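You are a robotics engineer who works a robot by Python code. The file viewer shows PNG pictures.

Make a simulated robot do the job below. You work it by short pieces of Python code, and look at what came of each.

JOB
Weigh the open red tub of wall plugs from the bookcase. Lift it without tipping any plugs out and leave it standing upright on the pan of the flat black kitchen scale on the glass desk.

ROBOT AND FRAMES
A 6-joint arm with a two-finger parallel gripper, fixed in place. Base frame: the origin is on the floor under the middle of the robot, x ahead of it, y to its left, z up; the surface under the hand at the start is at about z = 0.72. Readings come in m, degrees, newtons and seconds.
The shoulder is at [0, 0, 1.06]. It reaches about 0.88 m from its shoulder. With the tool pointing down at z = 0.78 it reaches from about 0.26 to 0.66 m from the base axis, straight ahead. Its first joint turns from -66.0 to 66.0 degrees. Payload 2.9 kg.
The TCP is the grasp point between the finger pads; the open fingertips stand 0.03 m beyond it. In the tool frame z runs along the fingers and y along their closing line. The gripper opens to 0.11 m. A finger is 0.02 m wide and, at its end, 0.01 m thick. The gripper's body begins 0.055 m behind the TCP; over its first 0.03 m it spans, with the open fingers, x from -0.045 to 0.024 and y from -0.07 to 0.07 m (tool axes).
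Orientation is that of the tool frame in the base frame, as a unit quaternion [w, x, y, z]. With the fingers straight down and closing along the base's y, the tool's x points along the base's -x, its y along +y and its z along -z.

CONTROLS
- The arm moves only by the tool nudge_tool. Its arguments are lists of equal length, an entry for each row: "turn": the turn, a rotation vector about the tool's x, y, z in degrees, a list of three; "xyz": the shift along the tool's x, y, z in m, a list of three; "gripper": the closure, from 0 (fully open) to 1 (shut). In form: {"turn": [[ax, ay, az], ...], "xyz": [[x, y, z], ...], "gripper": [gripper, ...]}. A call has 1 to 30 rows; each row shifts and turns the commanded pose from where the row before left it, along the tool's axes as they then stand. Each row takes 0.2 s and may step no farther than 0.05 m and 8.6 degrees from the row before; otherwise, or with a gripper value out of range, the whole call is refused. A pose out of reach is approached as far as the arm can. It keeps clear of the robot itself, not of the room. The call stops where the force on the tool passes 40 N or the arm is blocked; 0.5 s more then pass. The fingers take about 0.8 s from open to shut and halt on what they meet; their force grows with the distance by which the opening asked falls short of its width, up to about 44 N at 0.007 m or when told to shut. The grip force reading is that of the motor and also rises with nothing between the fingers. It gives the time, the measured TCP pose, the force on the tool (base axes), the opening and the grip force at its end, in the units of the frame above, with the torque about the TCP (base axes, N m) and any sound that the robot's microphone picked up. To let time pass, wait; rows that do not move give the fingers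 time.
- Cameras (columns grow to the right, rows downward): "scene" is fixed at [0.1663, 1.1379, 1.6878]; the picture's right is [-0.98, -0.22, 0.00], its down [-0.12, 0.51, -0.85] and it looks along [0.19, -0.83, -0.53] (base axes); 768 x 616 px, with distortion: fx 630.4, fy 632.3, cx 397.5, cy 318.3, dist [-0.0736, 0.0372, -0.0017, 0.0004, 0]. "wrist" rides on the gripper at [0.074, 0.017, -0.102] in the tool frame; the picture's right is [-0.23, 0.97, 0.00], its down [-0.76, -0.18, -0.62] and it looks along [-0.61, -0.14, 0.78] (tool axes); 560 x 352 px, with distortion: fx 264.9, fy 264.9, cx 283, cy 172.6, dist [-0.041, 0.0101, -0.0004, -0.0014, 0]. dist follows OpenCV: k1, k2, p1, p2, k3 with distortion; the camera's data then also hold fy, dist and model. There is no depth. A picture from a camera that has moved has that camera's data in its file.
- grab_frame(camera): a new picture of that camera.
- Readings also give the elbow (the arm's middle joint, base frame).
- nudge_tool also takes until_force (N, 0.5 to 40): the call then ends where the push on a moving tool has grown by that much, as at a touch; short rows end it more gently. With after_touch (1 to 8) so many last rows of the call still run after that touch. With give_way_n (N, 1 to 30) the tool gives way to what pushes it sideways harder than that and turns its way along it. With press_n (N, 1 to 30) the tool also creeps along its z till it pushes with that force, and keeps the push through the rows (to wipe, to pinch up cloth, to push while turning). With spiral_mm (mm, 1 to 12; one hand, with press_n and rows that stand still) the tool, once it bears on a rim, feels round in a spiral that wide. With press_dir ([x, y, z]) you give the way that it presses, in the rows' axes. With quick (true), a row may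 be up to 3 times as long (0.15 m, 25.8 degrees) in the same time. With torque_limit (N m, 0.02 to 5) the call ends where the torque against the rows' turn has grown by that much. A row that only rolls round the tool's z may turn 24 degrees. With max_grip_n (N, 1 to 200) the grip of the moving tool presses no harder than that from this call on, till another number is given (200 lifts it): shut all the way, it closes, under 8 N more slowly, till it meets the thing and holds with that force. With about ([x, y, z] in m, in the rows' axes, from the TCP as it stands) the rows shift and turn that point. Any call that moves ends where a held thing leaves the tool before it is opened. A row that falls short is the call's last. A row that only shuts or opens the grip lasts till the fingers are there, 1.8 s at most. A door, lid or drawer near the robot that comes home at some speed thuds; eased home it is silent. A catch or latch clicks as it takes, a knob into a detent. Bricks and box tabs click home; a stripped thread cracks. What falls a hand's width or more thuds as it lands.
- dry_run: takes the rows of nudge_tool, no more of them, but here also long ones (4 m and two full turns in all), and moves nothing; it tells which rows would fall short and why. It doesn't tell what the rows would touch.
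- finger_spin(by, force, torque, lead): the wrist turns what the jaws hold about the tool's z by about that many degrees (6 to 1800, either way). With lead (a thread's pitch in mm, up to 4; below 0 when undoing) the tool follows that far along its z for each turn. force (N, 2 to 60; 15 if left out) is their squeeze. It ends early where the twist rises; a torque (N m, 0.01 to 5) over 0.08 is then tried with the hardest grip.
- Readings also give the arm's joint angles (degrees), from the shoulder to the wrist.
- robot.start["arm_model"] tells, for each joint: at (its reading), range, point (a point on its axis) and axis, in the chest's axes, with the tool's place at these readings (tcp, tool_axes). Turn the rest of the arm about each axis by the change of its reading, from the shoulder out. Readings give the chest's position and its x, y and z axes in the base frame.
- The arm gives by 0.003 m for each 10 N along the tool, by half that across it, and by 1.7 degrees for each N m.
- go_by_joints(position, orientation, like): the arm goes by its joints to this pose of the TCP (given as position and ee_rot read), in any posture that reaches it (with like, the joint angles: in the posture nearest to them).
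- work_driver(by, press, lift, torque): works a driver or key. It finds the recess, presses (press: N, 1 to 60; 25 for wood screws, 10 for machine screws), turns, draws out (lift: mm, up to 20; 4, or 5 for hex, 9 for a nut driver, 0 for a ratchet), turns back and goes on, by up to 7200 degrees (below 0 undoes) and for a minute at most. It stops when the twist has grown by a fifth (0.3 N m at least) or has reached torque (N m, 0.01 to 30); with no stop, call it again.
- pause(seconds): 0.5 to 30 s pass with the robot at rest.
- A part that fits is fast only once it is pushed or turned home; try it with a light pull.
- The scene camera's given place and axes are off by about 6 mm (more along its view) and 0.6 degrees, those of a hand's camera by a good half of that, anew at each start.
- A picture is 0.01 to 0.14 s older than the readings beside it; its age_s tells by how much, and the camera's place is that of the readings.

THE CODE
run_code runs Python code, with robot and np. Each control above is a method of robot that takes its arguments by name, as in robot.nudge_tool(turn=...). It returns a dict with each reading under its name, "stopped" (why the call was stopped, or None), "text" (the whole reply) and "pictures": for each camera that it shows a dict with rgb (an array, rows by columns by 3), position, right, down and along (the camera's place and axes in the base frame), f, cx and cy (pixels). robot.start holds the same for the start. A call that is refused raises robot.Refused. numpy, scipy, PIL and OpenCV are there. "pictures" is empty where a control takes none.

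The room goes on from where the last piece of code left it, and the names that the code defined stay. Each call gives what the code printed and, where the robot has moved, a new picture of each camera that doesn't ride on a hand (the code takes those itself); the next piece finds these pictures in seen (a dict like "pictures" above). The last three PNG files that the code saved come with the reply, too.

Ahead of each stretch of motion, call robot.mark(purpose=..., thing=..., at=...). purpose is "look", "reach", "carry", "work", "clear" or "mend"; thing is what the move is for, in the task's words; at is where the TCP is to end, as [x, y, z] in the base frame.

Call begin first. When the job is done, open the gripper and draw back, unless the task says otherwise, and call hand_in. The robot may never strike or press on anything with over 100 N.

Request:
begin()

```text
The code runs in /workdir/runs/start0.
time_s: 0.0
position: [0.3086, 0.0722, 1.3225]
ee_rot: [-0.001, 0.0, 1.0, 0.0]
contact_force: [-0.1, -0.4, -0.2]
wrist_torque: [0.04, -0.04, 0.02]
width: 0.1101
grip_force: 0.0
joint angles: [-13.2, -1.7, 0.0, 79.2, 0.1, 102.4, 13.1]
elbow: [0.019, 0.0054, 1.4291]
chest position: [-0.0007, -0.0002, 1.0596]
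chest axes: [[1.0, -0.0004, 0.0], [0.0004, 1.0, 0.0], [0.0, 0.0, 1.0]]
at 0 s; pictures: scene
```

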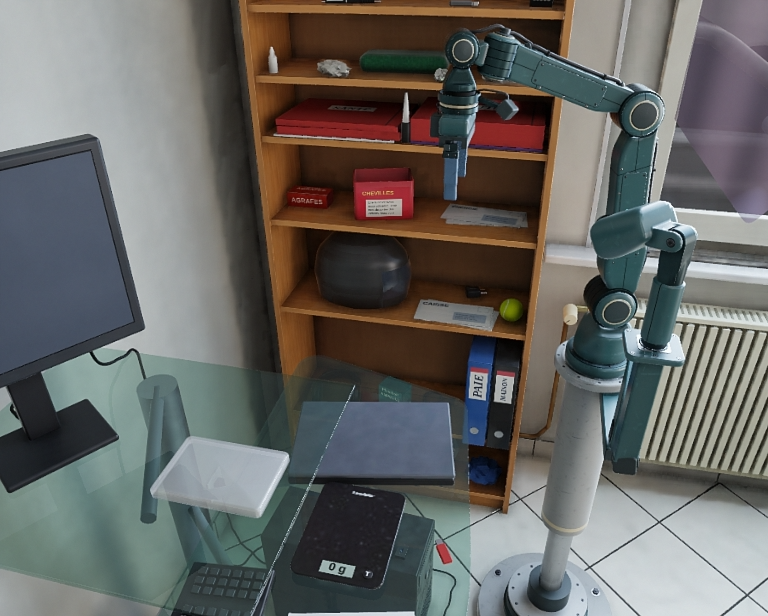

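```python
import numpy as np, cv2
from PIL import Image
print({k:(v if k!='pictures' else None) for k,v in robot.start.items()})
s=robot.grab_frame(camera='scene'); w=robot.grab_frame(camera='wrist')
S=s['pictures']['scene']; W=w['pictures']['wrist']
print({k:v for k,v in S.items() if k!='rgb'}); print({k:v for k,v in W.items() if k!='rgb'})
Image.fromarray(S['rgb']).resize((1536,1232),Image.LANCZOS).save('scene.png')
Image.fromarray(W['rgb']).resize((1120,704),Image.LANCZOS).save('wrist.png')
Image.fromarray(S['rgb']).crop((270,120,490,260)).resize((1320,840),Image.BICUBIC).save('crop.png')
```

```text
{'stopped': None, 'text': 'time_s: 0.0\nposition: [0.3086, 0.0722, 1.3225]\nee_rot: [-0.001, 0.0, 1.0, 0.0]\ncontact_force: [-0.1, -0.4, -0.2]\nwrist_torque: [0.04, -0.04, 0.02]\nwidth: 0.1101\ngrip_force: 0.0\njoint angles: [-13.2, -1.7, 0.0, 79.2, 0.1, 102.4, 13.1]\nelbow: [0.019, 0.0054, 1.4291]\nchest position: [-0.0007, -0.0002, 1.0596]\nchest axes: [[1.0, -0.0004, 0.0], [0.0004, 1.0, 0.0], [0.0, 0.0, 1.0]]', 'time_s': 0.0, 'position': [0.3086, 0.0722, 1.3225], 'ee_rot': [-0.001, 0.0, 1.0, 0.0], 'contact_force': [-0.1, -0.4, -0.2], 'wrist_torque': [0.04, -0.04, 0.02], 'width': 0.1101, 'grip_force': 0.0, 'joint angles': [-13.2, -1.7, 0.0, 79.2, 0.1, 102.4, 13.1], 'elbow': [0.019, 0.0054, 1.4291], 'chest position': [-0.0007, -0.0002, 1.0596], 'chest axes': [[1.0, -0.0004, 0.0], [0.0004, 1.0, 0.0], [0.0, 0.0, 1.0]], 'pictures': None, 'arm_model': {'at': [-13.2, -1.71, 0.0, 79.23, 0.14, 102.44, 13.09], 'range': [[-64.0, 64.0], [-84.0, 118.0], [0.0, 0.0], [2.0, 147.0], [-84.0, 84.0], [-115.0, 115.0], [-172.0, 172.0]], 'point': [[0.0, 0.0, -0.119], [0.0, 0.0, 0.0], [-0.0032, -0.0008, 0.1101], [0.0176, 0.0041, 0.3679], [0.2513, 0.059, 0.4508], [0.3089, 0.0723, 0.4639], [0.3089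, 0.0724, 0.3979]], 'axis': [[0.0, 0.0, -1.0], [-0.2284, 0.9736, 0.0], [0.0, 0.0, 0.0], [-0.2284, 0.9736, 0.0], [0.2103, 0.0494, -0.9764], [-0.2262, 0.9741, 0.0005], [0.0006, 0.0007, -1.0]], 'slides': [False, False, False, False, False, False, False], 'tcp': [0.309, 0.0725, 0.2629], 'tool_axes': [[-1.0, 0.0003, -0.0006], [0.0003, 1.0, 0.0007], [0.0006, 0.0007, -1.0]]}}
{'position': array([0.1663, 1.1379, 1.6878]), 'right': array([-0.9751, -0.2217,  0.    ]), 'down': array([-0.117 ,  0.5144, -0.8495]), 'along': array([ 0.1883, -0.8284, -0.5276]), 'f': 630.4, 'cx': 397.5, 'cy': 318.3, 'fy': 632.3, 'dist': array([-0.0736,  0.0372, -0.0017,  0.0004,  0.    ]), 'model': 'radial', 'age_s': 0.087}
{'position': array([0.2358, 0.0898, 1.4251]), 'right': array([0.2263, 0.9741, 0.0016]), 'down': array([ 0.761 , -0.1778,  0.6239]), 'along': array([ 0.6081, -0.14  , -0.7815]), 'f': 264.9, 'cx': 283.0, 'cy': 172.6, 'fy': 264.9, 'dist': array([-0.041 ,  0.0101, -0.0004, -0.0014,  0.    ]), 'model': 'radial', 'age_s': 0.072}
at 0 s; pictures: scene.png, wrist.png, crop.png
```

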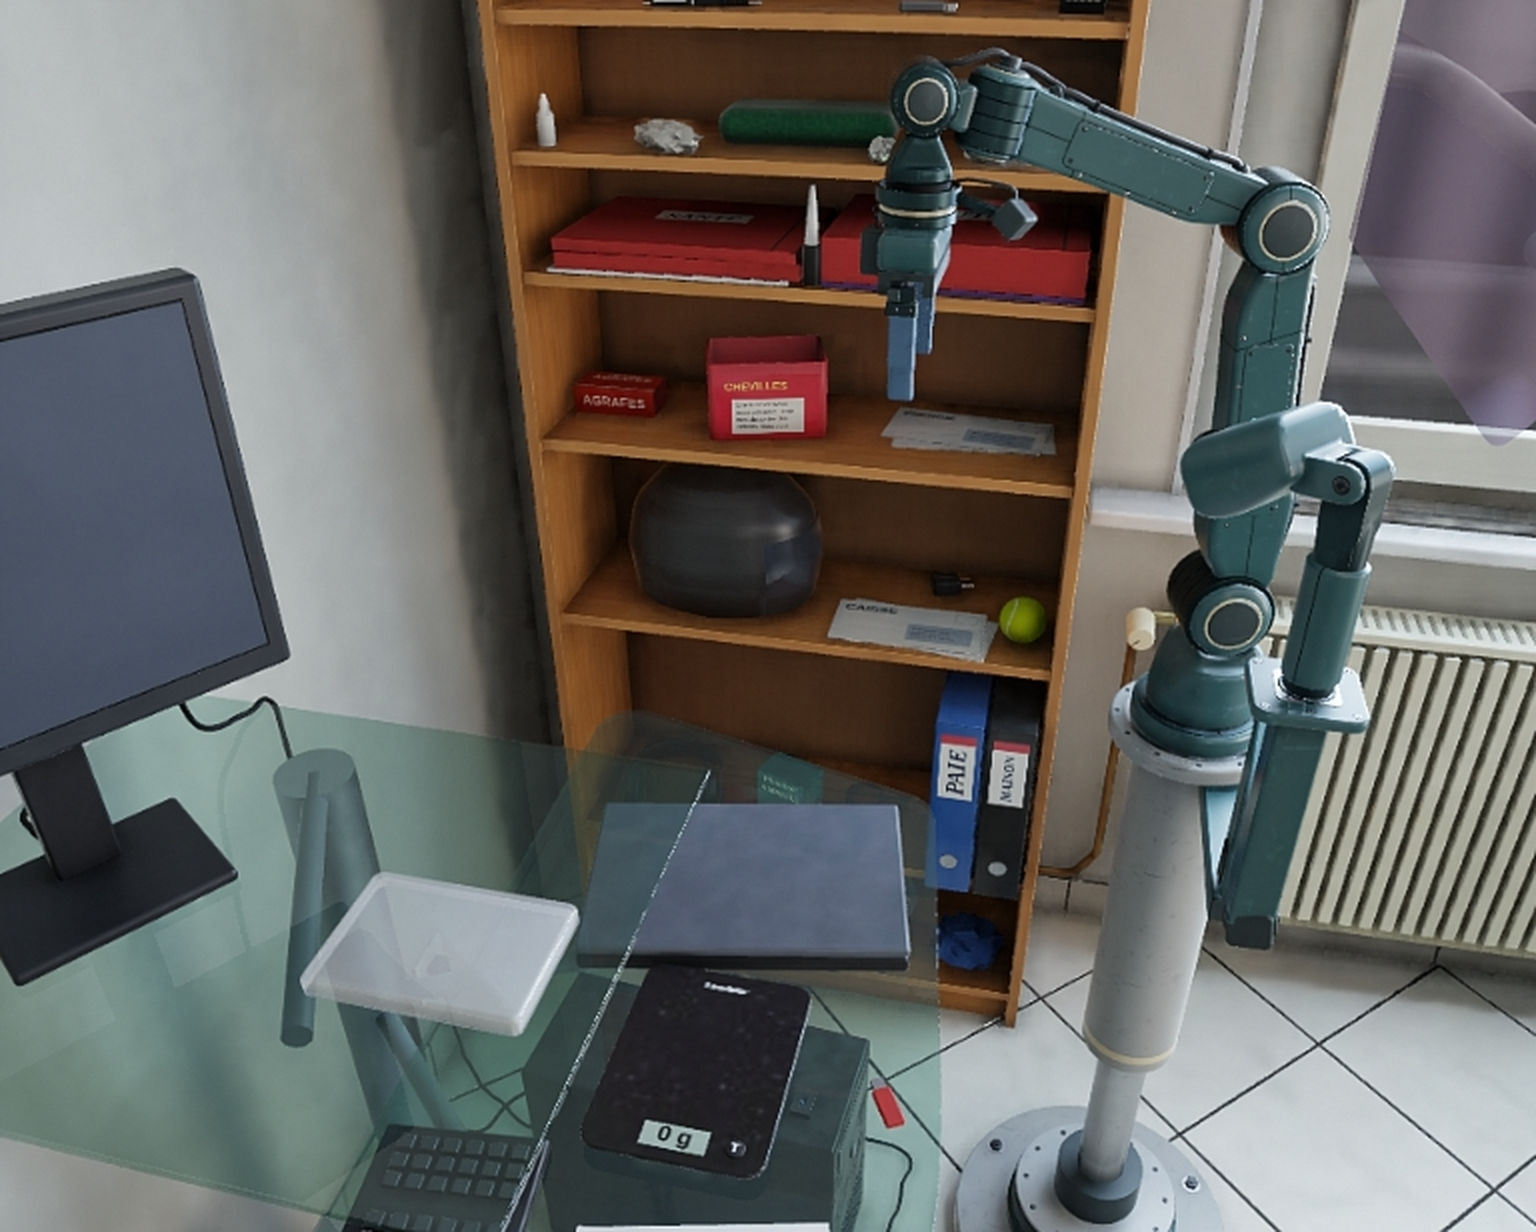

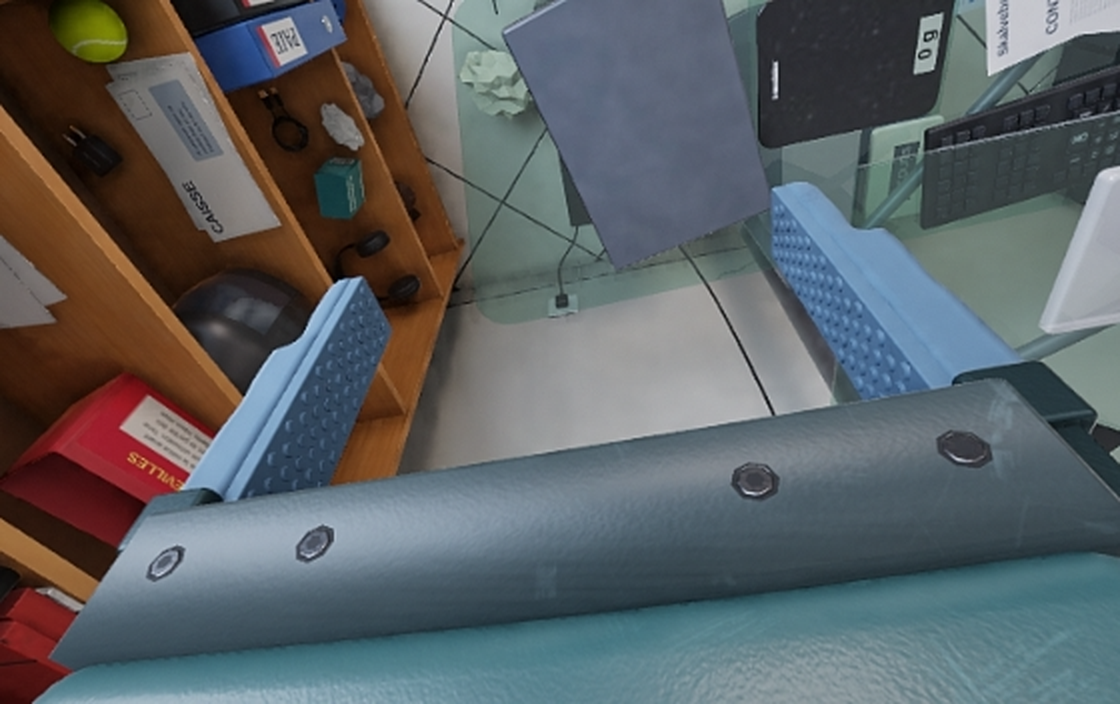

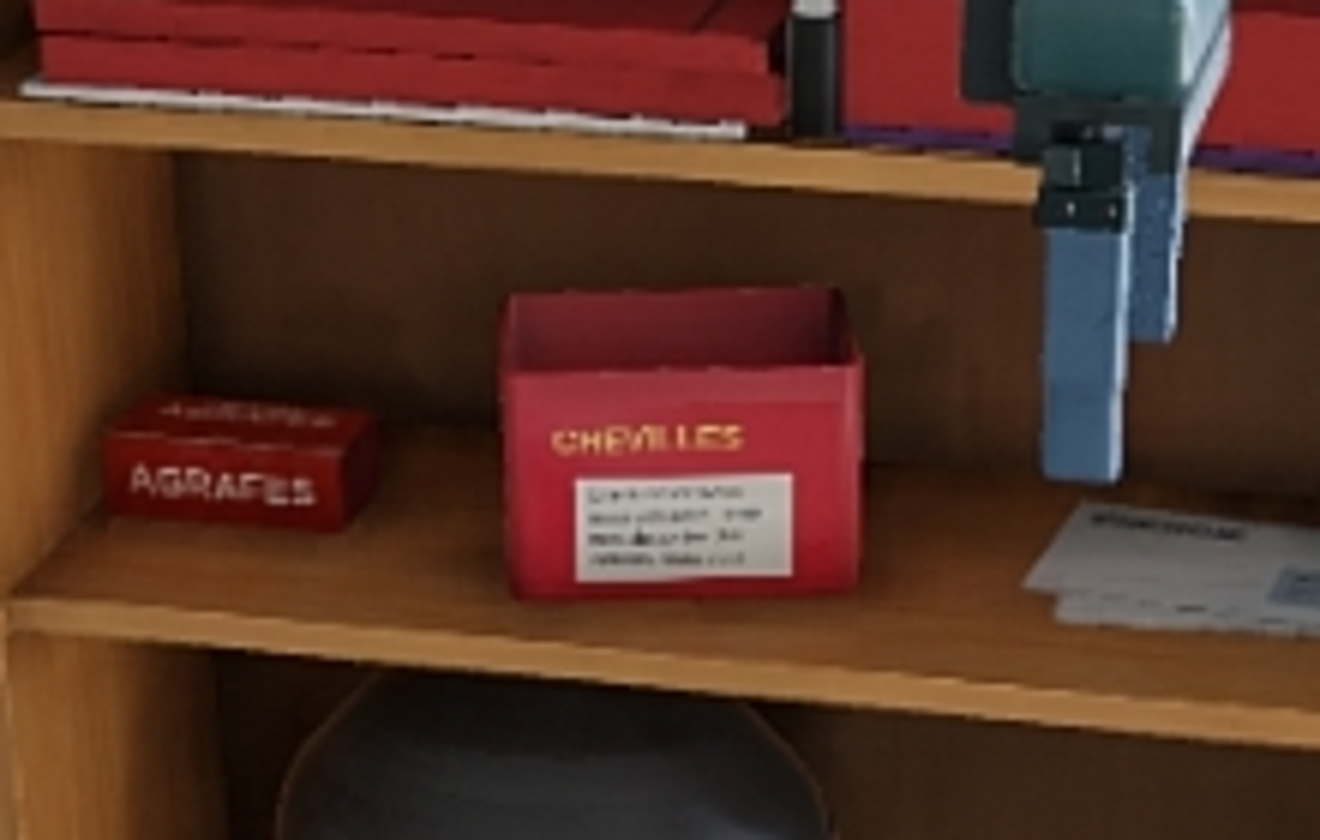

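```python
from PIL import ImageDraw
def crop(P,box,k,name,gain=1.0,step=10,pts=None):
    im=Image.fromarray(np.clip(255*(P['rgb']/255.)**(1/gain),0,255).astype(np.uint8)).crop(box).resize(((box[2]-box[0])*k,(box[3]-box[1])*k),Image.BICUBIC)
    d=ImageDraw.Draw(im)
    for x in range((box[0]+step-1)//step*step,box[2],step):
        X=(x-box[0]+.5)*k; d.line([(X,0),(X,8)],fill='yellow'); d.text((X+2,8),str(x),fill='yellow')
    for y in range((box[1]+step-1)//step*step,box[3],step):
        Y=(y-box[1]+.5)*k; d.line([(0,Y),(8,Y)],fill='yellow'); d.text((10,Y-5),str(y),fill='yellow')
    if pts is not None:
        for p in pts:
            X=(p[0]-box[0]+.5)*k;Y=(p[1]-box[1]+.5)*k
            d.ellipse([X-3,Y-3,X+3,Y+3],outline='cyan')
    im.save(name)
def KK(P): return np.array([[P['f'],0,P['cx']],[0,P.get('fy',P['f']),P['cy']],[0,0,1.]])
def RR(P): return np.array([P['right'],P['down'],P['along']])
def ray(P,u,v):
    x=cv2.undistortPoints(np.array([[[u,v]]],float),KK(P),np.array(P['dist'],float))[0,0]
    d=RR(P).T@np.array([x[0],x[1],1]); return np.array(P['position']),d/np.linalg.norm(d)
def proj(P,X):
    X=np.atleast_2d(np.array(X,float)); c=(X-P['position'])@RR(P).T
    return cv2.projectPoints(c,np.zeros(3),np.zeros(3),KK(P),np.array(P['dist'],float))[0][:,0]
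def tri(*obs):
    A=np.zeros((3,3));b=np.zeros(3);rs=[ray(*o) for o in obs]
    for o,d in rs:
        M=np.eye(3)-np.outer(d,d);A+=M;b+=M@o
    X=np.linalg.solve(A,b)
    return X,[np.linalg.norm(np.cross(X-o,d)) for o,d in rs]
def onz(P,u,v,z):
    o,d=ray(P,u,v);return o+d*(z-o[2])/d[2]
np.set_printoptions(precision=4,suppress=True)
S0,W0=S,W
crop(W,(0,130,150,330),6,'a.png',1.4)
crop(W,(240,0,560,180),4,'b.png',1.3)
crop(S,(270,385,480,616),5,'c.png',1.3)
```

```text
at 0 s; pictures: a.png, b.png, c.png
```

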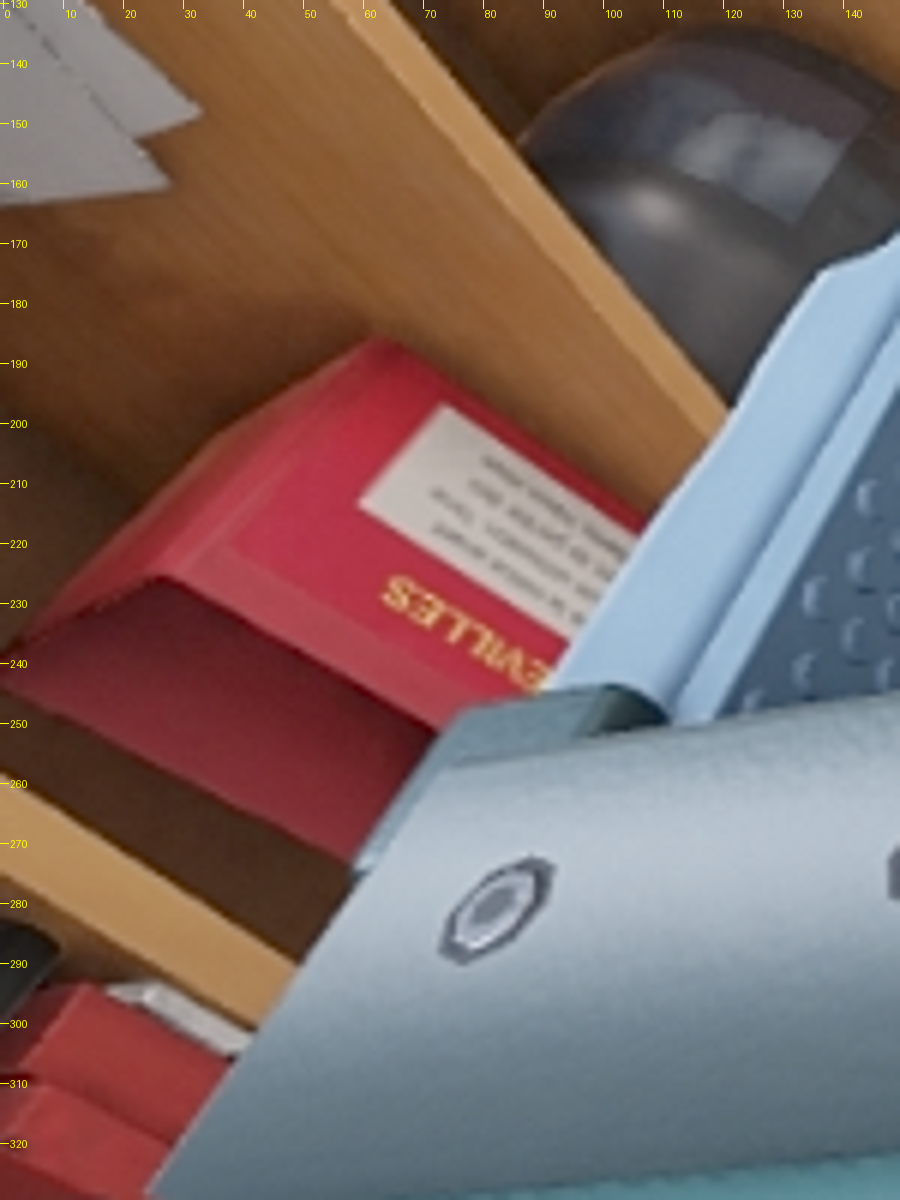

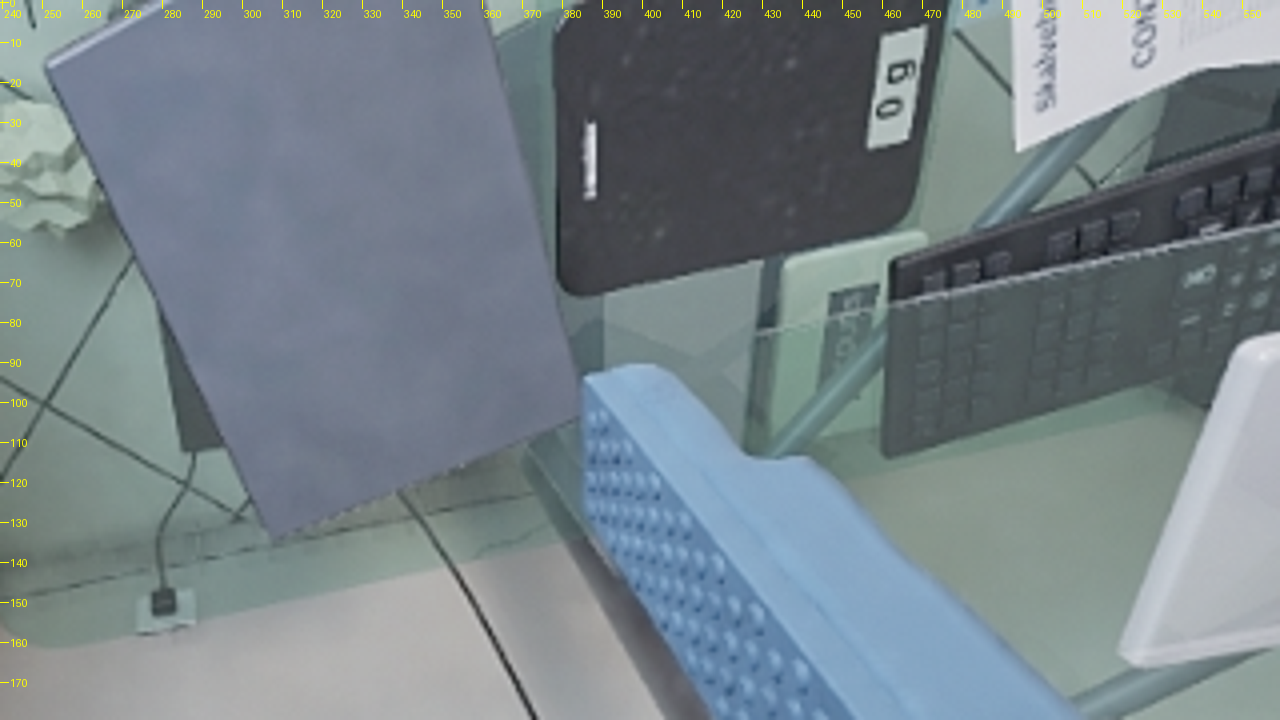

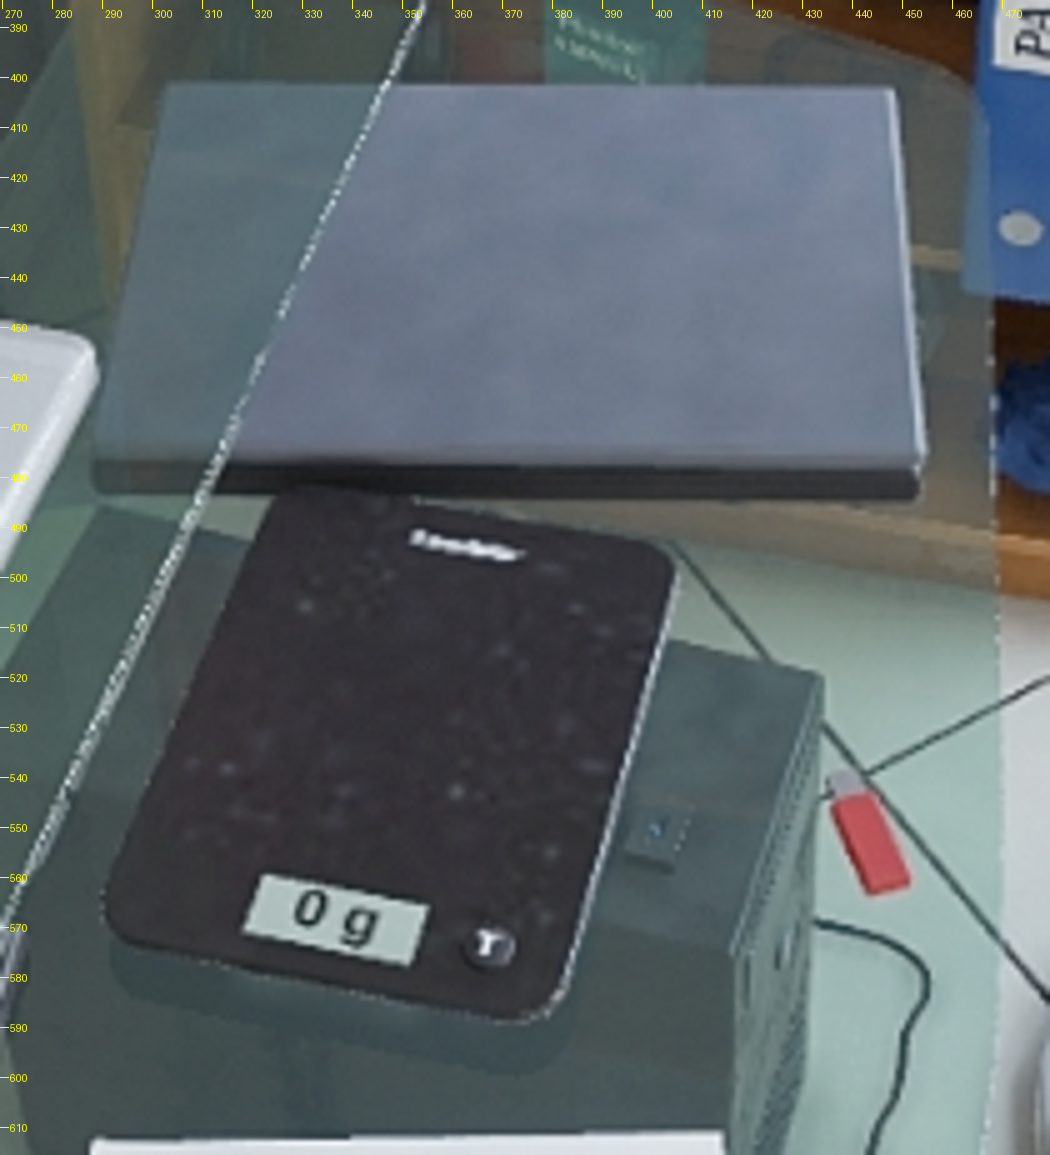

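```python
crop(S,(335,150,465,245),10,'a.png',1.4)
crop(S,(240,90,570,350),4,'b.png',1.3,20)
pairs={'disp_TL':((322,559.2),(456.2,36.5)),'disp_BL':((318.2,571),(466.8,35)),'disp_TR':((355.6,565.8),(459.8,7.5)),'disp_BR':((352,578),(470.5,6)),
'logoL':((351.5,492),(386.7,49)),'logoR':((374,495.5),(387,30)),
'lap_farL':((302.5,401),(308,135)),'lap_farR':((448,402.3),(250.7,15.8)),
'lab_BR':((401.5,215.5),(73.3,196.7)),'lab_TR':((401.3,198.5),(59.2,213.5)),
'top_FR':((413,180),(26,225.5)),'bot_FR':((412.5,218),(62,186)),'env1':((440.5,217.3),(28,160.3)),'env2':((445.7,222.7),(33.3,148.7)),
'ball':((511,310),(44.5,12.5)),'lid':((189,436.5),(521,164))}
for k,(a,b) in pairs.items():
    X,e=tri((S,*a),(W,*b));print(k,X,np.round(e,4))
```

```text
disp_TL [0.4578 0.4674 0.7366] [0.0008 0.0008]
disp_BL [0.4581 0.4921 0.7366] [0.0023 0.0023]
disp_TR [0.3958 0.4665 0.7357] [0.0008 0.0008]
disp_BR [0.3967 0.4909 0.7343] [0.0022 0.0022]
logoL [0.4511 0.3021 0.7363] [0.0008 0.0008]
logoR [0.4061 0.3022 0.738 ] [0.0022 0.0022]
lap_farL [0.637  0.0724 0.7524] [0.0016 0.0016]
lap_farR [0.3063 0.0004 0.7507] [0.0018 0.0018]
lab_BR [ 0.5151 -0.4424  1.0151] [0.0012 0.0012]
lab_TR [ 0.5152 -0.4406  1.065 ] [0.001 0.001]
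top_FR [ 0.4847 -0.443   1.1196] [0.0022 0.0022]
bot_FR [ 0.4877 -0.456   1.0054] [0.0021 0.0021]
env1 [ 0.412  -0.4697  1.0086] [0.0022 0.0022]
env2 [ 0.3924 -0.4393  1.0069] [0.0019 0.0019]
ball [ 0.1916 -0.445   0.7536] [0.0001 0.0001]
lid [0.6502 0.4909 1.0087] [0.0015 0.0015]
at 0 s; pictures: a.png, b.png
```

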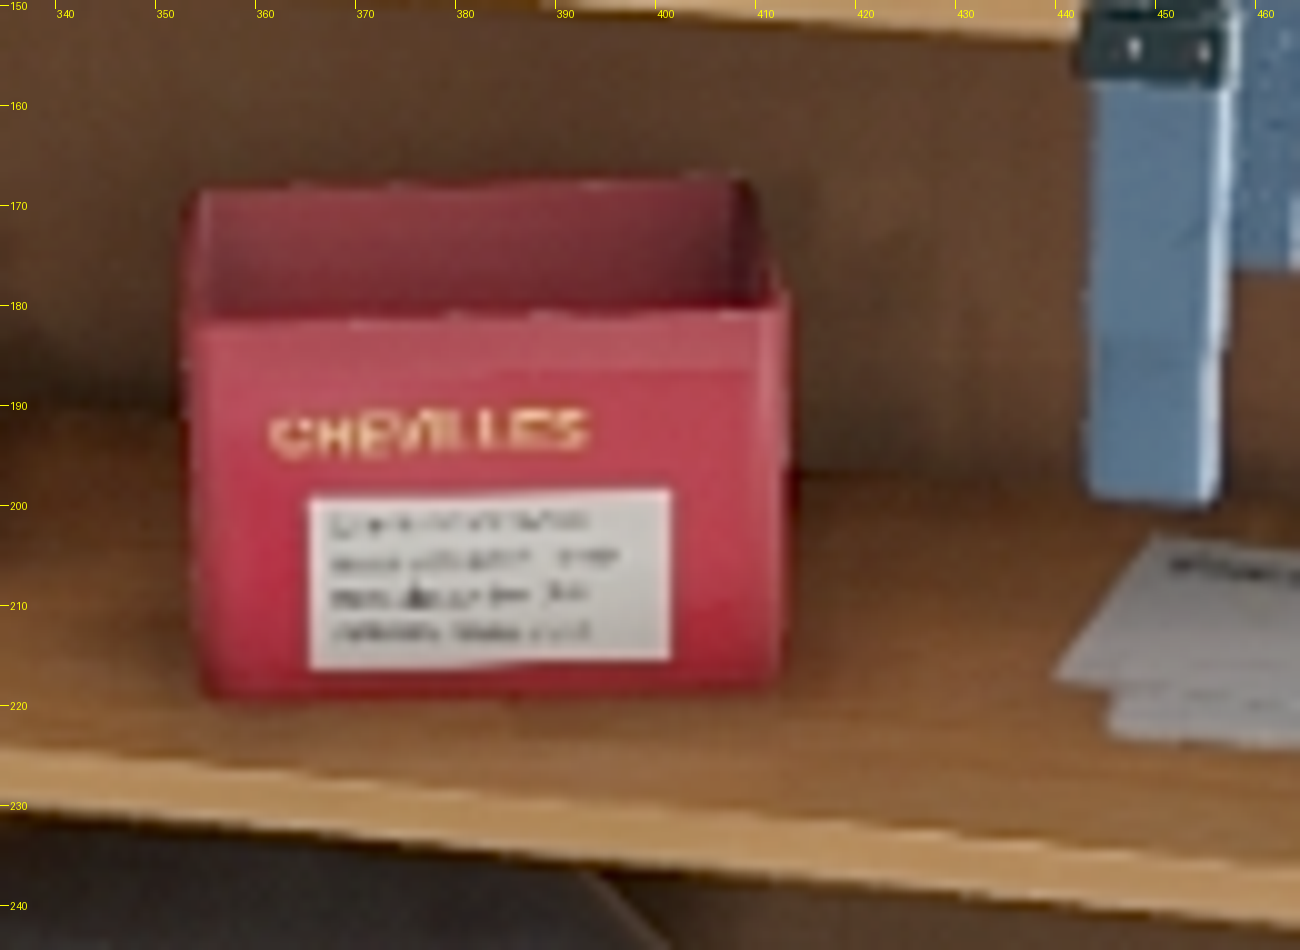

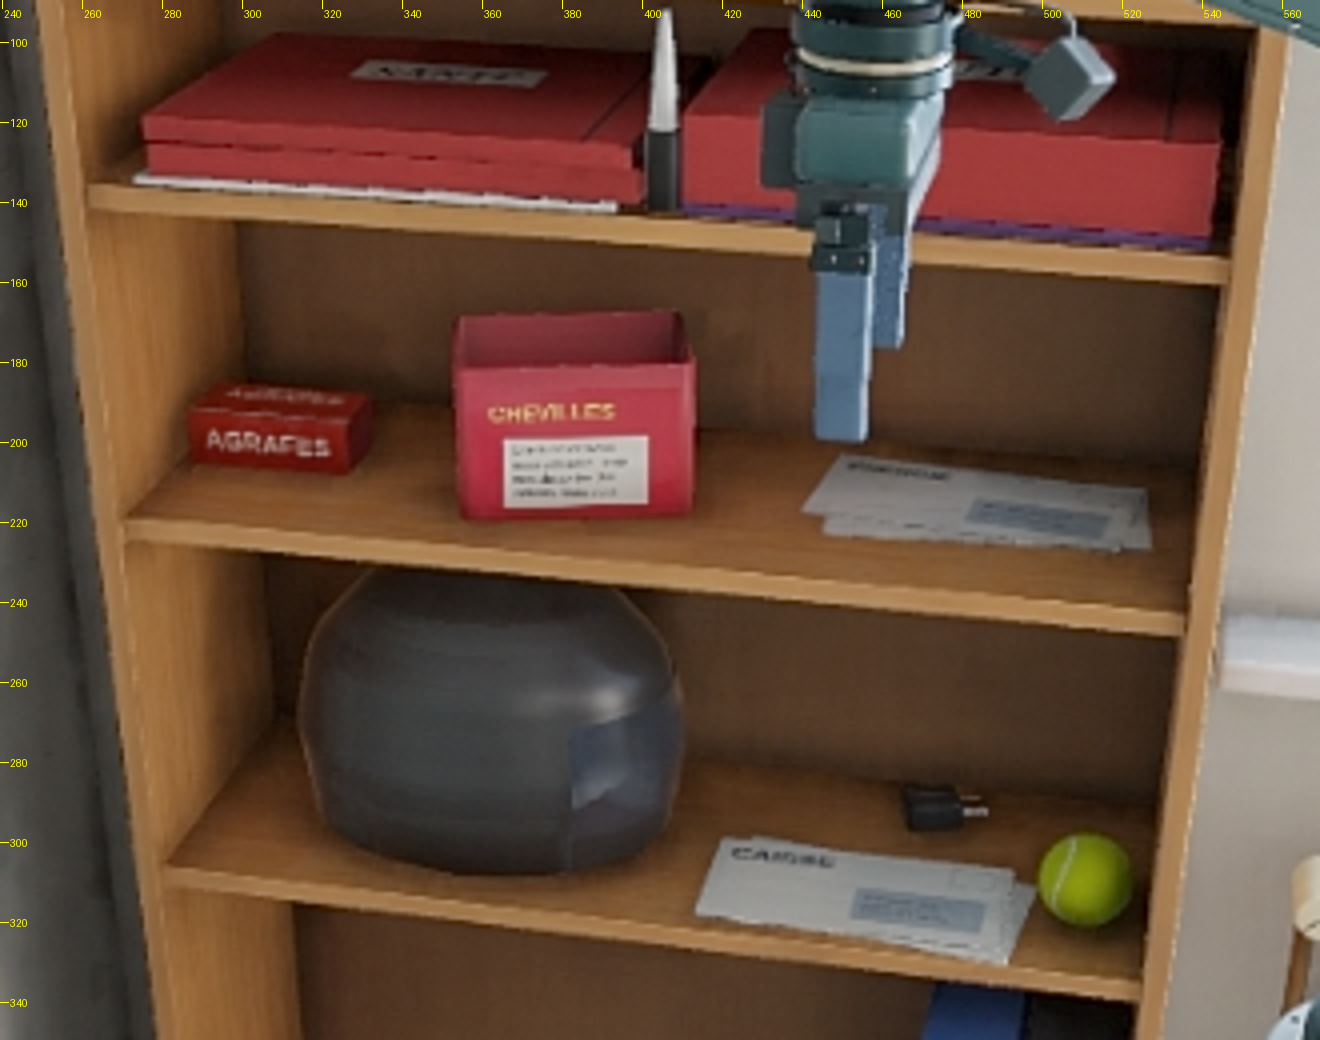

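```python
for n,p in dict(FL=(353.5,181.8),FR=(413,180.2),BL=(353.5,168.3),BR=(409.7,167)).items(): print('rim',n,onz(S,*p,1.12))
for n,p in dict(FL=(354.5,219.5),FR=(412.5,218.5)).items(): print('bot',n,onz(S,*p,1.005))
print('label',onz(S,365.5,216.5,1.015),onz(S,401.5,215.5,1.015),onz(S,365.3,199.3,1.065),onz(S,401.5,198.3,1.065))
print('shelf front',onz(S,271,219.5,1.005),onz(S,535.5,243,1.005), onz(W,54,130,1.005),onz(W,117,203,1.005))
print('shelf back',onz(S,340,190.5,1.005),onz(S,538,206,1.005))
def ony(P,u,v,y):
    o,d=ray(P,u,v);return o+d*(y-o[1])/d[1]
yf=onz(S,400,231,1.005)[1]
print('upper shelf',[ony(S,*p,yf) for p in [(262,135.5),(262,141.5),(546,154),(546,160.5)]],ony(W,0,258,yf),ony(W,0,275,yf))
print('agrafes',onz(S,288,205.5,1.005),onz(S,326.5,207.7,1.005),onz(S,333,199,1.005))
print('scale',[onz(S,*p,0.736) for p in [(325,480),(407,494),(380,591),(287,572)]])
for z in (0.95,0.98,1.0):
  print('glass edge',z,onz(S,354,386,z),onz(S,271,568,z),onz(W,429,82,z),onz(W,559,55.5,z))
print('monitor',[onz(S,*p,0.99) for p in [(118,437),(88,400),(10,492)]])
```

```text
rim FL [ 0.632  -0.3888  1.12  ]
rim FR [ 0.4819 -0.4352  1.12  ]
rim BL [ 0.6626 -0.494   1.12  ]
rim BR [ 0.5126 -0.5391  1.12  ]
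bot FL [ 0.639  -0.4082  1.005 ]
bot FR [ 0.4849 -0.4502  1.005 ]
label [ 0.6085 -0.4122  1.015 ] [ 0.5139 -0.4407  1.015 ] [ 0.6075 -0.4114  1.065 ] [ 0.5139 -0.44    1.065 ]
shelf front [ 0.8643 -0.3586  1.005 ] [ 0.1471 -0.366   1.005 ] [ 0.37   -0.3715  1.005 ] [ 0.5632 -0.3712  1.005 ]
shelf back [ 0.7449 -0.6146  1.005 ] [ 0.1496 -0.6228  1.005 ]
upper shelf [array([ 0.8651, -0.3607,  1.2364]), array([ 0.8669, -0.3607,  1.2208]), array([ 0.1479, -0.3607,  1.2372]), array([ 0.1461, -0.3607,  1.2217])] [ 0.4523 -0.3607  1.222 ] [ 0.4679 -0.3607  1.2386]
agrafes [ 0.856  -0.4654  1.005 ] [ 0.7414 -0.4732  1.005 ] [ 0.7441 -0.5423  1.005 ]
scale [array([0.512 , 0.2832, 0.736 ]), array([0.3414, 0.2825, 0.736 ]), array([0.3405, 0.5063, 0.736 ]), array([0.5085, 0.5069, 0.736 ])]
glass edge 0.95 [0.4562 0.2341 0.95  ] [0.4552 0.6478 0.95  ] [0.4598 0.313  0.95  ] [0.4603 0.5357 0.95  ]
glass edge 0.98 [0.4445 0.2709 0.98  ] [0.4435 0.6678 0.98  ] [0.4457 0.2989 0.98  ] [0.4462 0.5076 0.98  ]
glass edge 1.0 [0.4366 0.2954 1.    ] [0.4356 0.6811 1.    ] [0.4363 0.2895 1.    ] [0.4367 0.4888 1.    ]
monitor [array([0.7787, 0.5008, 0.99  ]), array([0.8866, 0.4293, 0.99  ]), array([0.8674, 0.6455, 0.99  ])]
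at 0 s; pictures: none, as the robot has not moved
```

```python
from scipy.spatial.transform import Rotation as Rot, Slerp
from scipy.optimize import least_squares
def q2R(q): return Rot.from_quat([q[1],q[2],q[3],q[0]]).as_matrix()
def R2q(R):
    q=Rot.from_matrix(R).as_quat(); return [q[3],q[0],q[1],q[2]]
AM=robot.start['arm_model']; CH=np.array(robot.start['chest position'])
def fk(q):
    R=np.eye(3);t=np.zeros(3);pts=[]
    for i in range(7):
        a=np.array(AM['axis'][i]);p=np.array(AM['point'][i])
        pts.append(R@p+t+CH)
        if np.linalg.norm(a)<.5: continue
        Ri=Rot.from_rotvec(a/np.linalg.norm(a)*np.radians(q[i]-AM['at'][i])).as_matrix()
        t=t+R@(p-Ri@p);R=R@Ri
    return R@np.array(AM['tcp'])+t+CH,R@np.array(AM['tool_axes']).T,np.array(pts)
IDX=[0,1,3,4,5,6]
def ik(p,R,q0):
    lo=np.array([AM['range'][i][0] for i in IDX]);hi=np.array([AM['range'][i][1] for i in IDX])
    def full(x):
        q=np.zeros(7);q[IDX]=x;return q
    def f(x):
        P,Q,_=fk(full(x));return np.r_[P-p,0.3*Rot.from_matrix(Q@R.T).as_rotvec()]
    r=least_squares(f,np.clip(np.array(q0)[IDX],lo+1e-3,hi-1e-3),bounds=(lo,hi))
    return full(r.x),np.linalg.norm(r.fun)
def toolR(az,pitch,roll=0):
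    a,t=np.radians([az,pitch]);f=np.array([np.cos(a),np.sin(a),0])
    z=f*np.cos(t)+np.array([0,0,-np.sin(t)]);y=np.array([-np.sin(a),np.cos(a),0]);x=np.cross(y,z)
    return Rot.from_rotvec(f*np.radians(roll)).as_matrix()@np.c_[x,y,z]
q0=robot.start['joint angles']
for p,az,th in [((0.495,-0.48,1.113),-73.5,25),((0.45,-0.33,1.14),-73.5,25),((0.645,-0.435,1.11),-73.5,35),((0.42,0.30,0.845),0,25),((0.44,0.30,0.845),20,25),((0.30,0.30,0.87),0,25),((0.504,0.37,0.845),90,25)]:
    q,e=ik(np.array(p),toolR(az,th),q0);print(p,az,th,q.round(1),round(e,4));print(fk(q)[2][3:6])
p0=np.array(robot.start['position']);R0=q2R(robot.start['ee_rot'])
pts=[]
for z in (0.03,0,-0.055,-0.085,-0.11,-0.135,-0.16,-0.201):
    for x in (-0.045,-0.03,0,0.024): pts.append(p0+R0@np.array([x,0,z]))
for y in (0.065,-0.055):
    for x in (-0.01,0.01): pts.append(p0+R0@np.array([x,y,0.03]))
pts.append(W['position'])
crop(S,(410,10,540,210),6,'a.png',1.4,pts=proj(S,pts))
```

```text
(0.495, -0.48, 1.113) -73.5 25 [30.5 40.7  0.  78.5 38.2  2.6 19.5] 0.0
[[ 0.2246 -0.133   1.319 ]
 [ 0.4265 -0.252   1.2212]
 [ 0.4432 -0.3054  1.198 ]]
(0.45, -0.33, 1.14) -73.5 25 [ 15.   24.5   0.  103.6  50.7   2.3  31.8] 0.0
[[ 0.1721 -0.0464  1.3816]
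 [ 0.3812 -0.1023  1.2486]
 [ 0.3982 -0.1554  1.225 ]]
(0.645, -0.435, 1.11) -73.5 35 [20.8 69.   0.  16.  53.2 37.  -3.5] 0.0182
[[ 0.3294 -0.1258  1.164 ]
 [ 0.562  -0.2142  1.215 ]
 [ 0.5785 -0.2724  1.2182]]
(0.42, 0.3, 0.845) 0 25 [-59.4  61.3   0.  115.7  60.3 -26.   73.1] 0.0
[[0.1704 0.2891 1.2104]
 [0.1918 0.3254 0.9599]
 [0.2379 0.3    0.93  ]]
(0.44, 0.3, 0.845) 20 25 [-48.4  58.9   0.  121.4  45.8 -53.1  52.3] 0.0
[[0.2181 0.2459 1.2246]
 [0.2365 0.2667 0.9721]
 [0.2688 0.2377 0.93  ]]
(0.3, 0.3, 0.87) 0 25 [-64.   52.5   0.  131.7  57.6 -28.2  79.5] 0.0712
[[0.1348 0.2776 1.2599]
 [0.1394 0.2871 1.0062]
 [0.1843 0.2626 0.9738]]
(0.504, 0.37, 0.845) 90 25 [-14.8  71.4   0.   75.3 -61.3   2.2 -54. ] 0.0
[[0.3448 0.0909 1.1492]
 [0.5021 0.1324 0.9543]
 [0.5041 0.1878 0.9299]]
at 0 s; pictures: a.png
```

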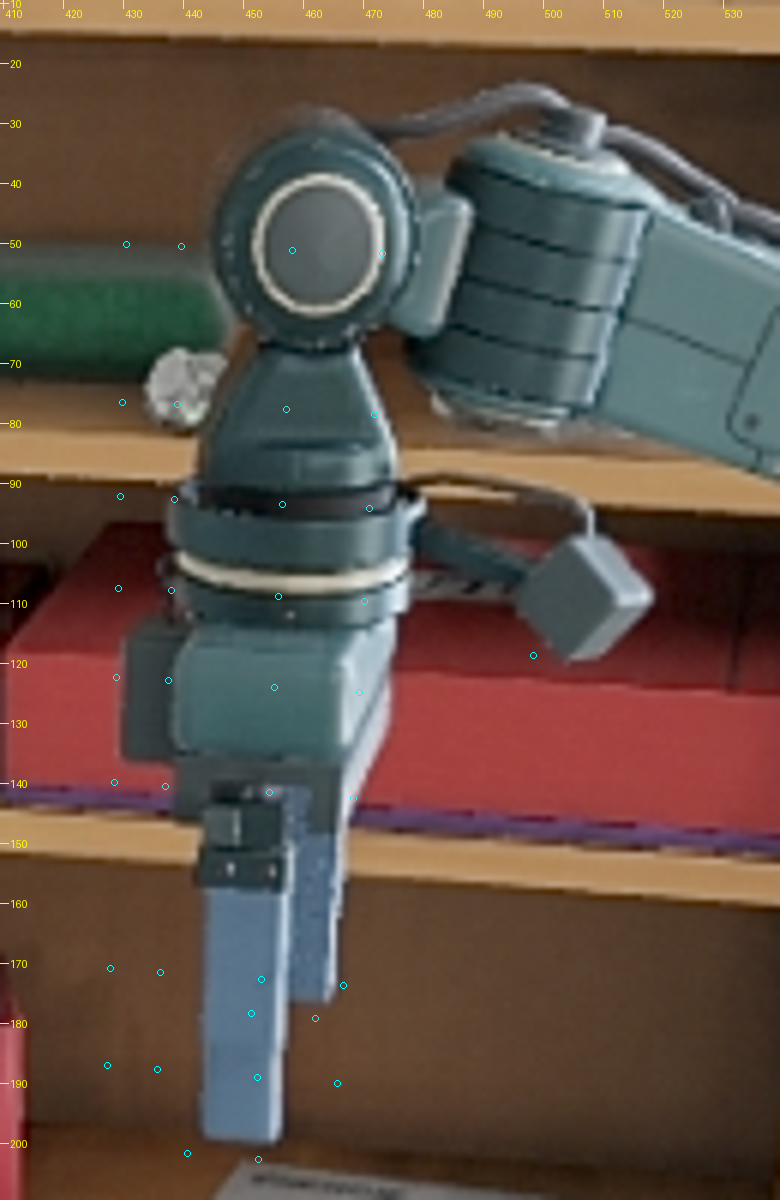

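```python
cmd=[np.array(robot.start['position']),q2R(robot.start['ee_rot'])]
def rows(poses,grip,start=None):
    p,R=start or cmd;T=[];X=[]
    for P,Q in poses:
        X.append((R.T@(P-p)).tolist());T.append(np.degrees(Rot.from_matrix(R.T@Q).as_rotvec()).tolist());p,R=P,Q
    g=list(map(float,grip)) if hasattr(grip,'__len__') else [float(grip)]*len(X)
    return dict(turn=T,xyz=X,gripper=g)
def ease(n,a=0.25):
    t=(np.arange(n)+.5)/n;v=np.minimum(1,np.minimum(t,1-t)/a);v=np.sin(v*np.pi/2);return np.cumsum(v)/v.sum()
def line(P,Q,n,start=None):
    p,R=start or cmd;sl=Slerp([0,1],Rot.from_matrix([R,Q]))
    return [(p+(np.array(P)-p)*s,sl(min(s,1)).as_matrix()) for s in ease(n)]
def go(poses,grip,**k):
    r=robot.nudge_tool(**rows(poses,grip),**k)
    if r['stopped']: cmd[:]=[np.array(r['position']),q2R(r['ee_rot'])]
    else: cmd[:]=list(poses[-1])
    print(r['text']);print('err',np.array(r['position'])-poses[-1][0],np.degrees(Rot.from_matrix(q2R(r['ee_rot'])@poses[-1][1].T).as_rotvec()))
    return r
def chk(poses,q):
    for P,Q in poses:
        q,e=ik(P,Q,q);print(P,q.round(0),round(e,4),fk(q)[2][3],fk(q)[2][5])
    return q
PA=np.array([0.425,-0.24,1.195]);RA=toolR(-73.5,24)
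pa=line(PA,RA,16);chk(pa,q0)
rw=rows(pa,np.linspace(0,.55,16));print(np.linalg.norm(rw['turn'],axis=1).max(),np.linalg.norm(rw['xyz'],axis=1).max())
print(robot.dry_run(**rw)['text'])
print(robot.dry_run(**rows([(PA,RA),(np.array([.43,0.05,.92]),toolR(-20,28)),(np.array([.425,.30,.845]),toolR(0,28))],.55))['text'])
for y in (0.1,0.2,0.3): print([ony(S,*p,y) for p in [(592,235),(655,345),(620,470),(605,395)]])
```

```text
[0.3103 0.0676 1.3206] [-12.  -2.   0.  80.  -4. 102.  17.] 0.0 [0.0156 0.0032 1.4276] [0.3078 0.0697 1.5216]
[0.3153 0.0543 1.3152] [ -8.  -2.   0.  81. -19.  99.  31.] 0.0 [0.0122 0.0016 1.4277] [0.3047 0.0631 1.5157]
[0.3226 0.0346 1.3071] [ -1.  -1.   0.  81. -56.  97.  64.] 0.0 [0.0243 0.0001 1.4271] [0.3006 0.0538 1.506 ]
[0.3313 0.0112 1.2976] [  3.   3.   0.  76. -84.  99.  93.] 0.0081 [ 0.0493 -0.0029  1.4245] [0.3015 0.0439 1.4994]
[ 0.3402 -0.0125  1.2879] [  5.   5.   0.  73. -84. 102.  96.] 0.031 [ 0.061  -0.0052  1.4227] [0.3128 0.0352 1.5027]
[ 0.3491 -0.0363  1.2782] [  6.   7.   0.  70. -84. 106. 100.] 0.0533 [ 0.0755 -0.0079  1.4199] [0.3266 0.0275 1.5042]
[ 0.3579 -0.0601  1.2685] [  7.  10.   0.  66. -84. 109. 105.] 0.0746 [ 0.0928 -0.0111  1.4157] [0.3432 0.0206 1.5036]
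[ 0.3668 -0.0839  1.2588] [  7.  14.   0.  63. -84. 113. 110.] 0.0947 [ 0.1128 -0.0148  1.4097] [0.3626 0.0138 1.5002]
[ 0.3757 -0.1077  1.249 ] [ 10.  17.   0.  58. -84. 115. 113.] 0.1137 [ 0.1332 -0.0228  1.402 ] [ 0.3822 -0.0037  1.4972]
[ 0.3845 -0.1315  1.2393] [ 13.  21.   0.  52. -84. 115. 115.] 0.1329 [ 0.1542 -0.0359  1.3919] [ 0.4008 -0.0308  1.4947]
[ 0.3934 -0.1553  1.2296] [ 16.  26.   0.  45. -84. 115. 117.] 0.1514 [ 0.1772 -0.0522  1.3779] [ 0.4196 -0.0603  1.49  ]
[ 0.4023 -0.179   1.2199] [ 20.  31.   0.  37. -84. 115. 118.] 0.1684 [ 0.2025 -0.0726  1.3581] [ 0.4384 -0.0926  1.4822]
[ 0.411  -0.2024  1.2104] [ 23.  39.   0.  25. -84. 115. 119.] 0.1829 [ 0.2322 -0.0989  1.3273] [ 0.4567 -0.1285  1.4692]
[ 0.4183 -0.2221  1.2023] [ 26.  52.   0.   2. -84. 115. 116.] 0.191 [ 0.2736 -0.1366  1.2642] [ 0.4718 -0.1678  1.4406]
[ 0.4233 -0.2354  1.1969] [ 28.  52.   0.   2. -84. 115. 119.] 0.1953 [ 0.2723 -0.143   1.2615] [ 0.4712 -0.179   1.4362]
[ 0.425 -0.24   1.195] [ 28.  52.   0.   2. -84. 115. 120.] 0.197 [ 0.2719 -0.1452  1.2605] [ 0.471  -0.1829  1.4346]
7.285343743704378 0.027179604147265897
would fall short: row 4, 5, 6, 7, 8, 9, 10, 11, 12, 13, 14, 15, 16 (row 4: joint 4 at its end (1 is at the shoulder); short by 0.008 m and 2.0 degrees; another posture of the arm reaches the last pose)
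would fall short: row 1, 2, 3 (row 1: joint 4 at its end (1 is at the shoulder); short by 0.297 m and 80.0 degrees; another posture of the arm reaches the last pose)
[array([0.0597, 0.1   , 1.2416]), array([-0.0875,  0.1   ,  1.0357]), array([-0.0841,  0.1   ,  0.7137]), array([-0.019 ,  0.1   ,  0.9062])]
[array([0.0699, 0.2   , 1.2846]), array([-0.063 ,  0.2   ,  1.0985]), array([-0.06  ,  0.2   ,  0.8075]), array([-0.0012,  0.2   ,  0.9815])]
[array([0.0802, 0.3   , 1.3276]), array([-0.0386,  0.3   ,  1.1613]), array([-0.0359,  0.3   ,  0.9014]), array([0.0167, 0.3   , 1.0568])]
at 0 s; pictures: scene
```

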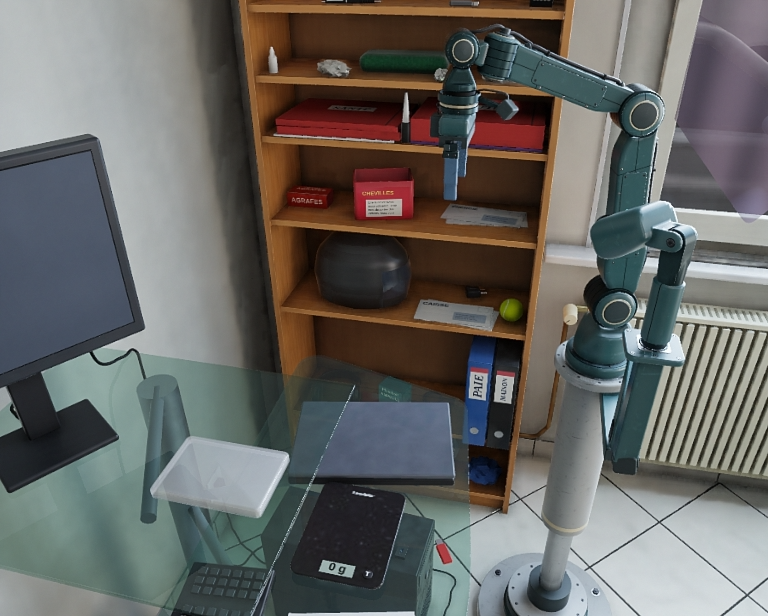

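```python
qA,e=ik(PA,RA,[15,24,0,103,50,2,31]);print(qA,e)
def jpath(qa,qb,n,Pend,Rend,warp=None,start=None):
    p,R=start or cmd
    qa=np.array(qa,float);qb=np.array(qb,float);Pa,Ra,_=fk(qa);Pb,Rb,_=fk(qb)
    da=Rot.from_matrix(R@Ra.T).as_rotvec();db=Rot.from_matrix(Rend@Rb.T).as_rotvec();out=[]
    for s in ease(n):
        w=warp(s) if warp else s
        P,Q,_=fk(qa+(qb-qa)*w)
        out.append((P+(1-s)*(p-Pa)+s*(Pend-Pb),(Rot.from_rotvec((1-s)*da+s*db)*Rot.from_matrix(Q)).as_matrix()))
    return out
def warp(s):
    w=np.full(7,s);w[4]=s**1.6;return w
pa=jpath(AM['at'],qA,16,PA,RA,warp);chk(pa,q0)
rw=rows(pa,np.linspace(0,.55,16));print(np.linalg.norm(rw['turn'],axis=1).max(),np.linalg.norm(rw['xyz'],axis=1).max())
print(robot.dry_run(**rw)['text'])
```

```text
[  1.5744  15.2336   0.     108.0058  62.1021  10.6543  32.0264] 1.9645151563154638e-10
[0.3139 0.0721 1.3189] [-13.  -1.   0.  80.   0. 101.  13.] 0.0 [0.0193 0.0044 1.4274] [0.312  0.0715 1.5199]
[0.3288 0.0714 1.3086] [-12.  -1.   0.  81.   1.  97.  14.] 0.0 [0.0238 0.0051 1.4271] [0.3202 0.0691 1.5094]
[0.3506 0.0685 1.2934] [-11.   0.   0.  83.   2.  92.  16.] 0.0 [0.0306 0.0061 1.4266] [0.3319 0.0645 1.4935]
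[0.3756 0.0616 1.2757] [-10.   2.   0.  85.   5.  85.  17.] 0.0 [0.0386 0.007  1.4258] [0.3447 0.0575 1.4743]
[0.3996 0.0502 1.2581] [-9.  3.  0. 87.  8. 78. 18.] 0.0 [0.0468 0.0075 1.4248] [0.3563 0.0491 1.4544]
[0.4217 0.0338 1.2411] [-8.  4.  0. 89. 12. 71. 20.] 0.0 [0.055  0.0077 1.4236] [0.3664 0.0395 1.4343]
[0.4408 0.0123 1.2249] [-7.  6.  0. 91. 16. 64. 21.] 0.0 [0.0632 0.0076 1.4223] [0.3747 0.0288 1.414 ]
[ 0.4563 -0.0142  1.2101] [-6.  7.  0. 94. 21. 57. 22.] 0.0 [0.0714 0.0071 1.4207] [0.3811 0.0172 1.3938]
[ 0.4671 -0.0452  1.1972] [-5.  8.  0. 96. 26. 50. 24.] 0.0 [0.0795 0.0064 1.419 ] [0.3855 0.005  1.3739]
[ 0.4724 -0.0797  1.1869] [-4.  9.  0. 98. 31. 43. 25.] 0.0 [0.0876 0.0053 1.4171] [ 0.3878 -0.0077  1.3544]
[ 0.4718 -0.1165  1.1801] [ -2.  11.   0. 100.  38.  36.  27.] 0.0 [0.0957 0.0039 1.4151] [ 0.388  -0.0205  1.3356]
[ 0.4653 -0.1539  1.1776] [ -1.  12.   0. 102.  44.  29.  28.] 0.0 [0.1037 0.0022 1.4128] [ 0.3862 -0.0333  1.3176]
[ 0.4533 -0.1896  1.1799] [ -0.  13.   0. 105.  51.  22.  30.] 0.0 [0.1114 0.0002 1.4105] [ 0.3825 -0.0456  1.301 ]
[ 0.4396 -0.2175  1.1861] [  1.  14.   0. 106.  57.  16.  31.] 0.0 [ 0.1179 -0.0017  1.4083] [ 0.3779 -0.0555  1.2878]
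[ 0.4289 -0.2345  1.1924] [  1.  15.   0. 108.  61.  12.  32.] 0.0 [ 0.1223 -0.0031  1.4068] [ 0.3742 -0.0618  1.2796]
[ 0.425 -0.24   1.195] [  2.  15.   0. 108.  62.  11.  32.] 0.0 [ 0.1238 -0.0036  1.4063] [ 0.3728 -0.064   1.2768]
9.310039594640068 0.03812349988047854
every row is in reach
at 0 s; pictures: scene
```

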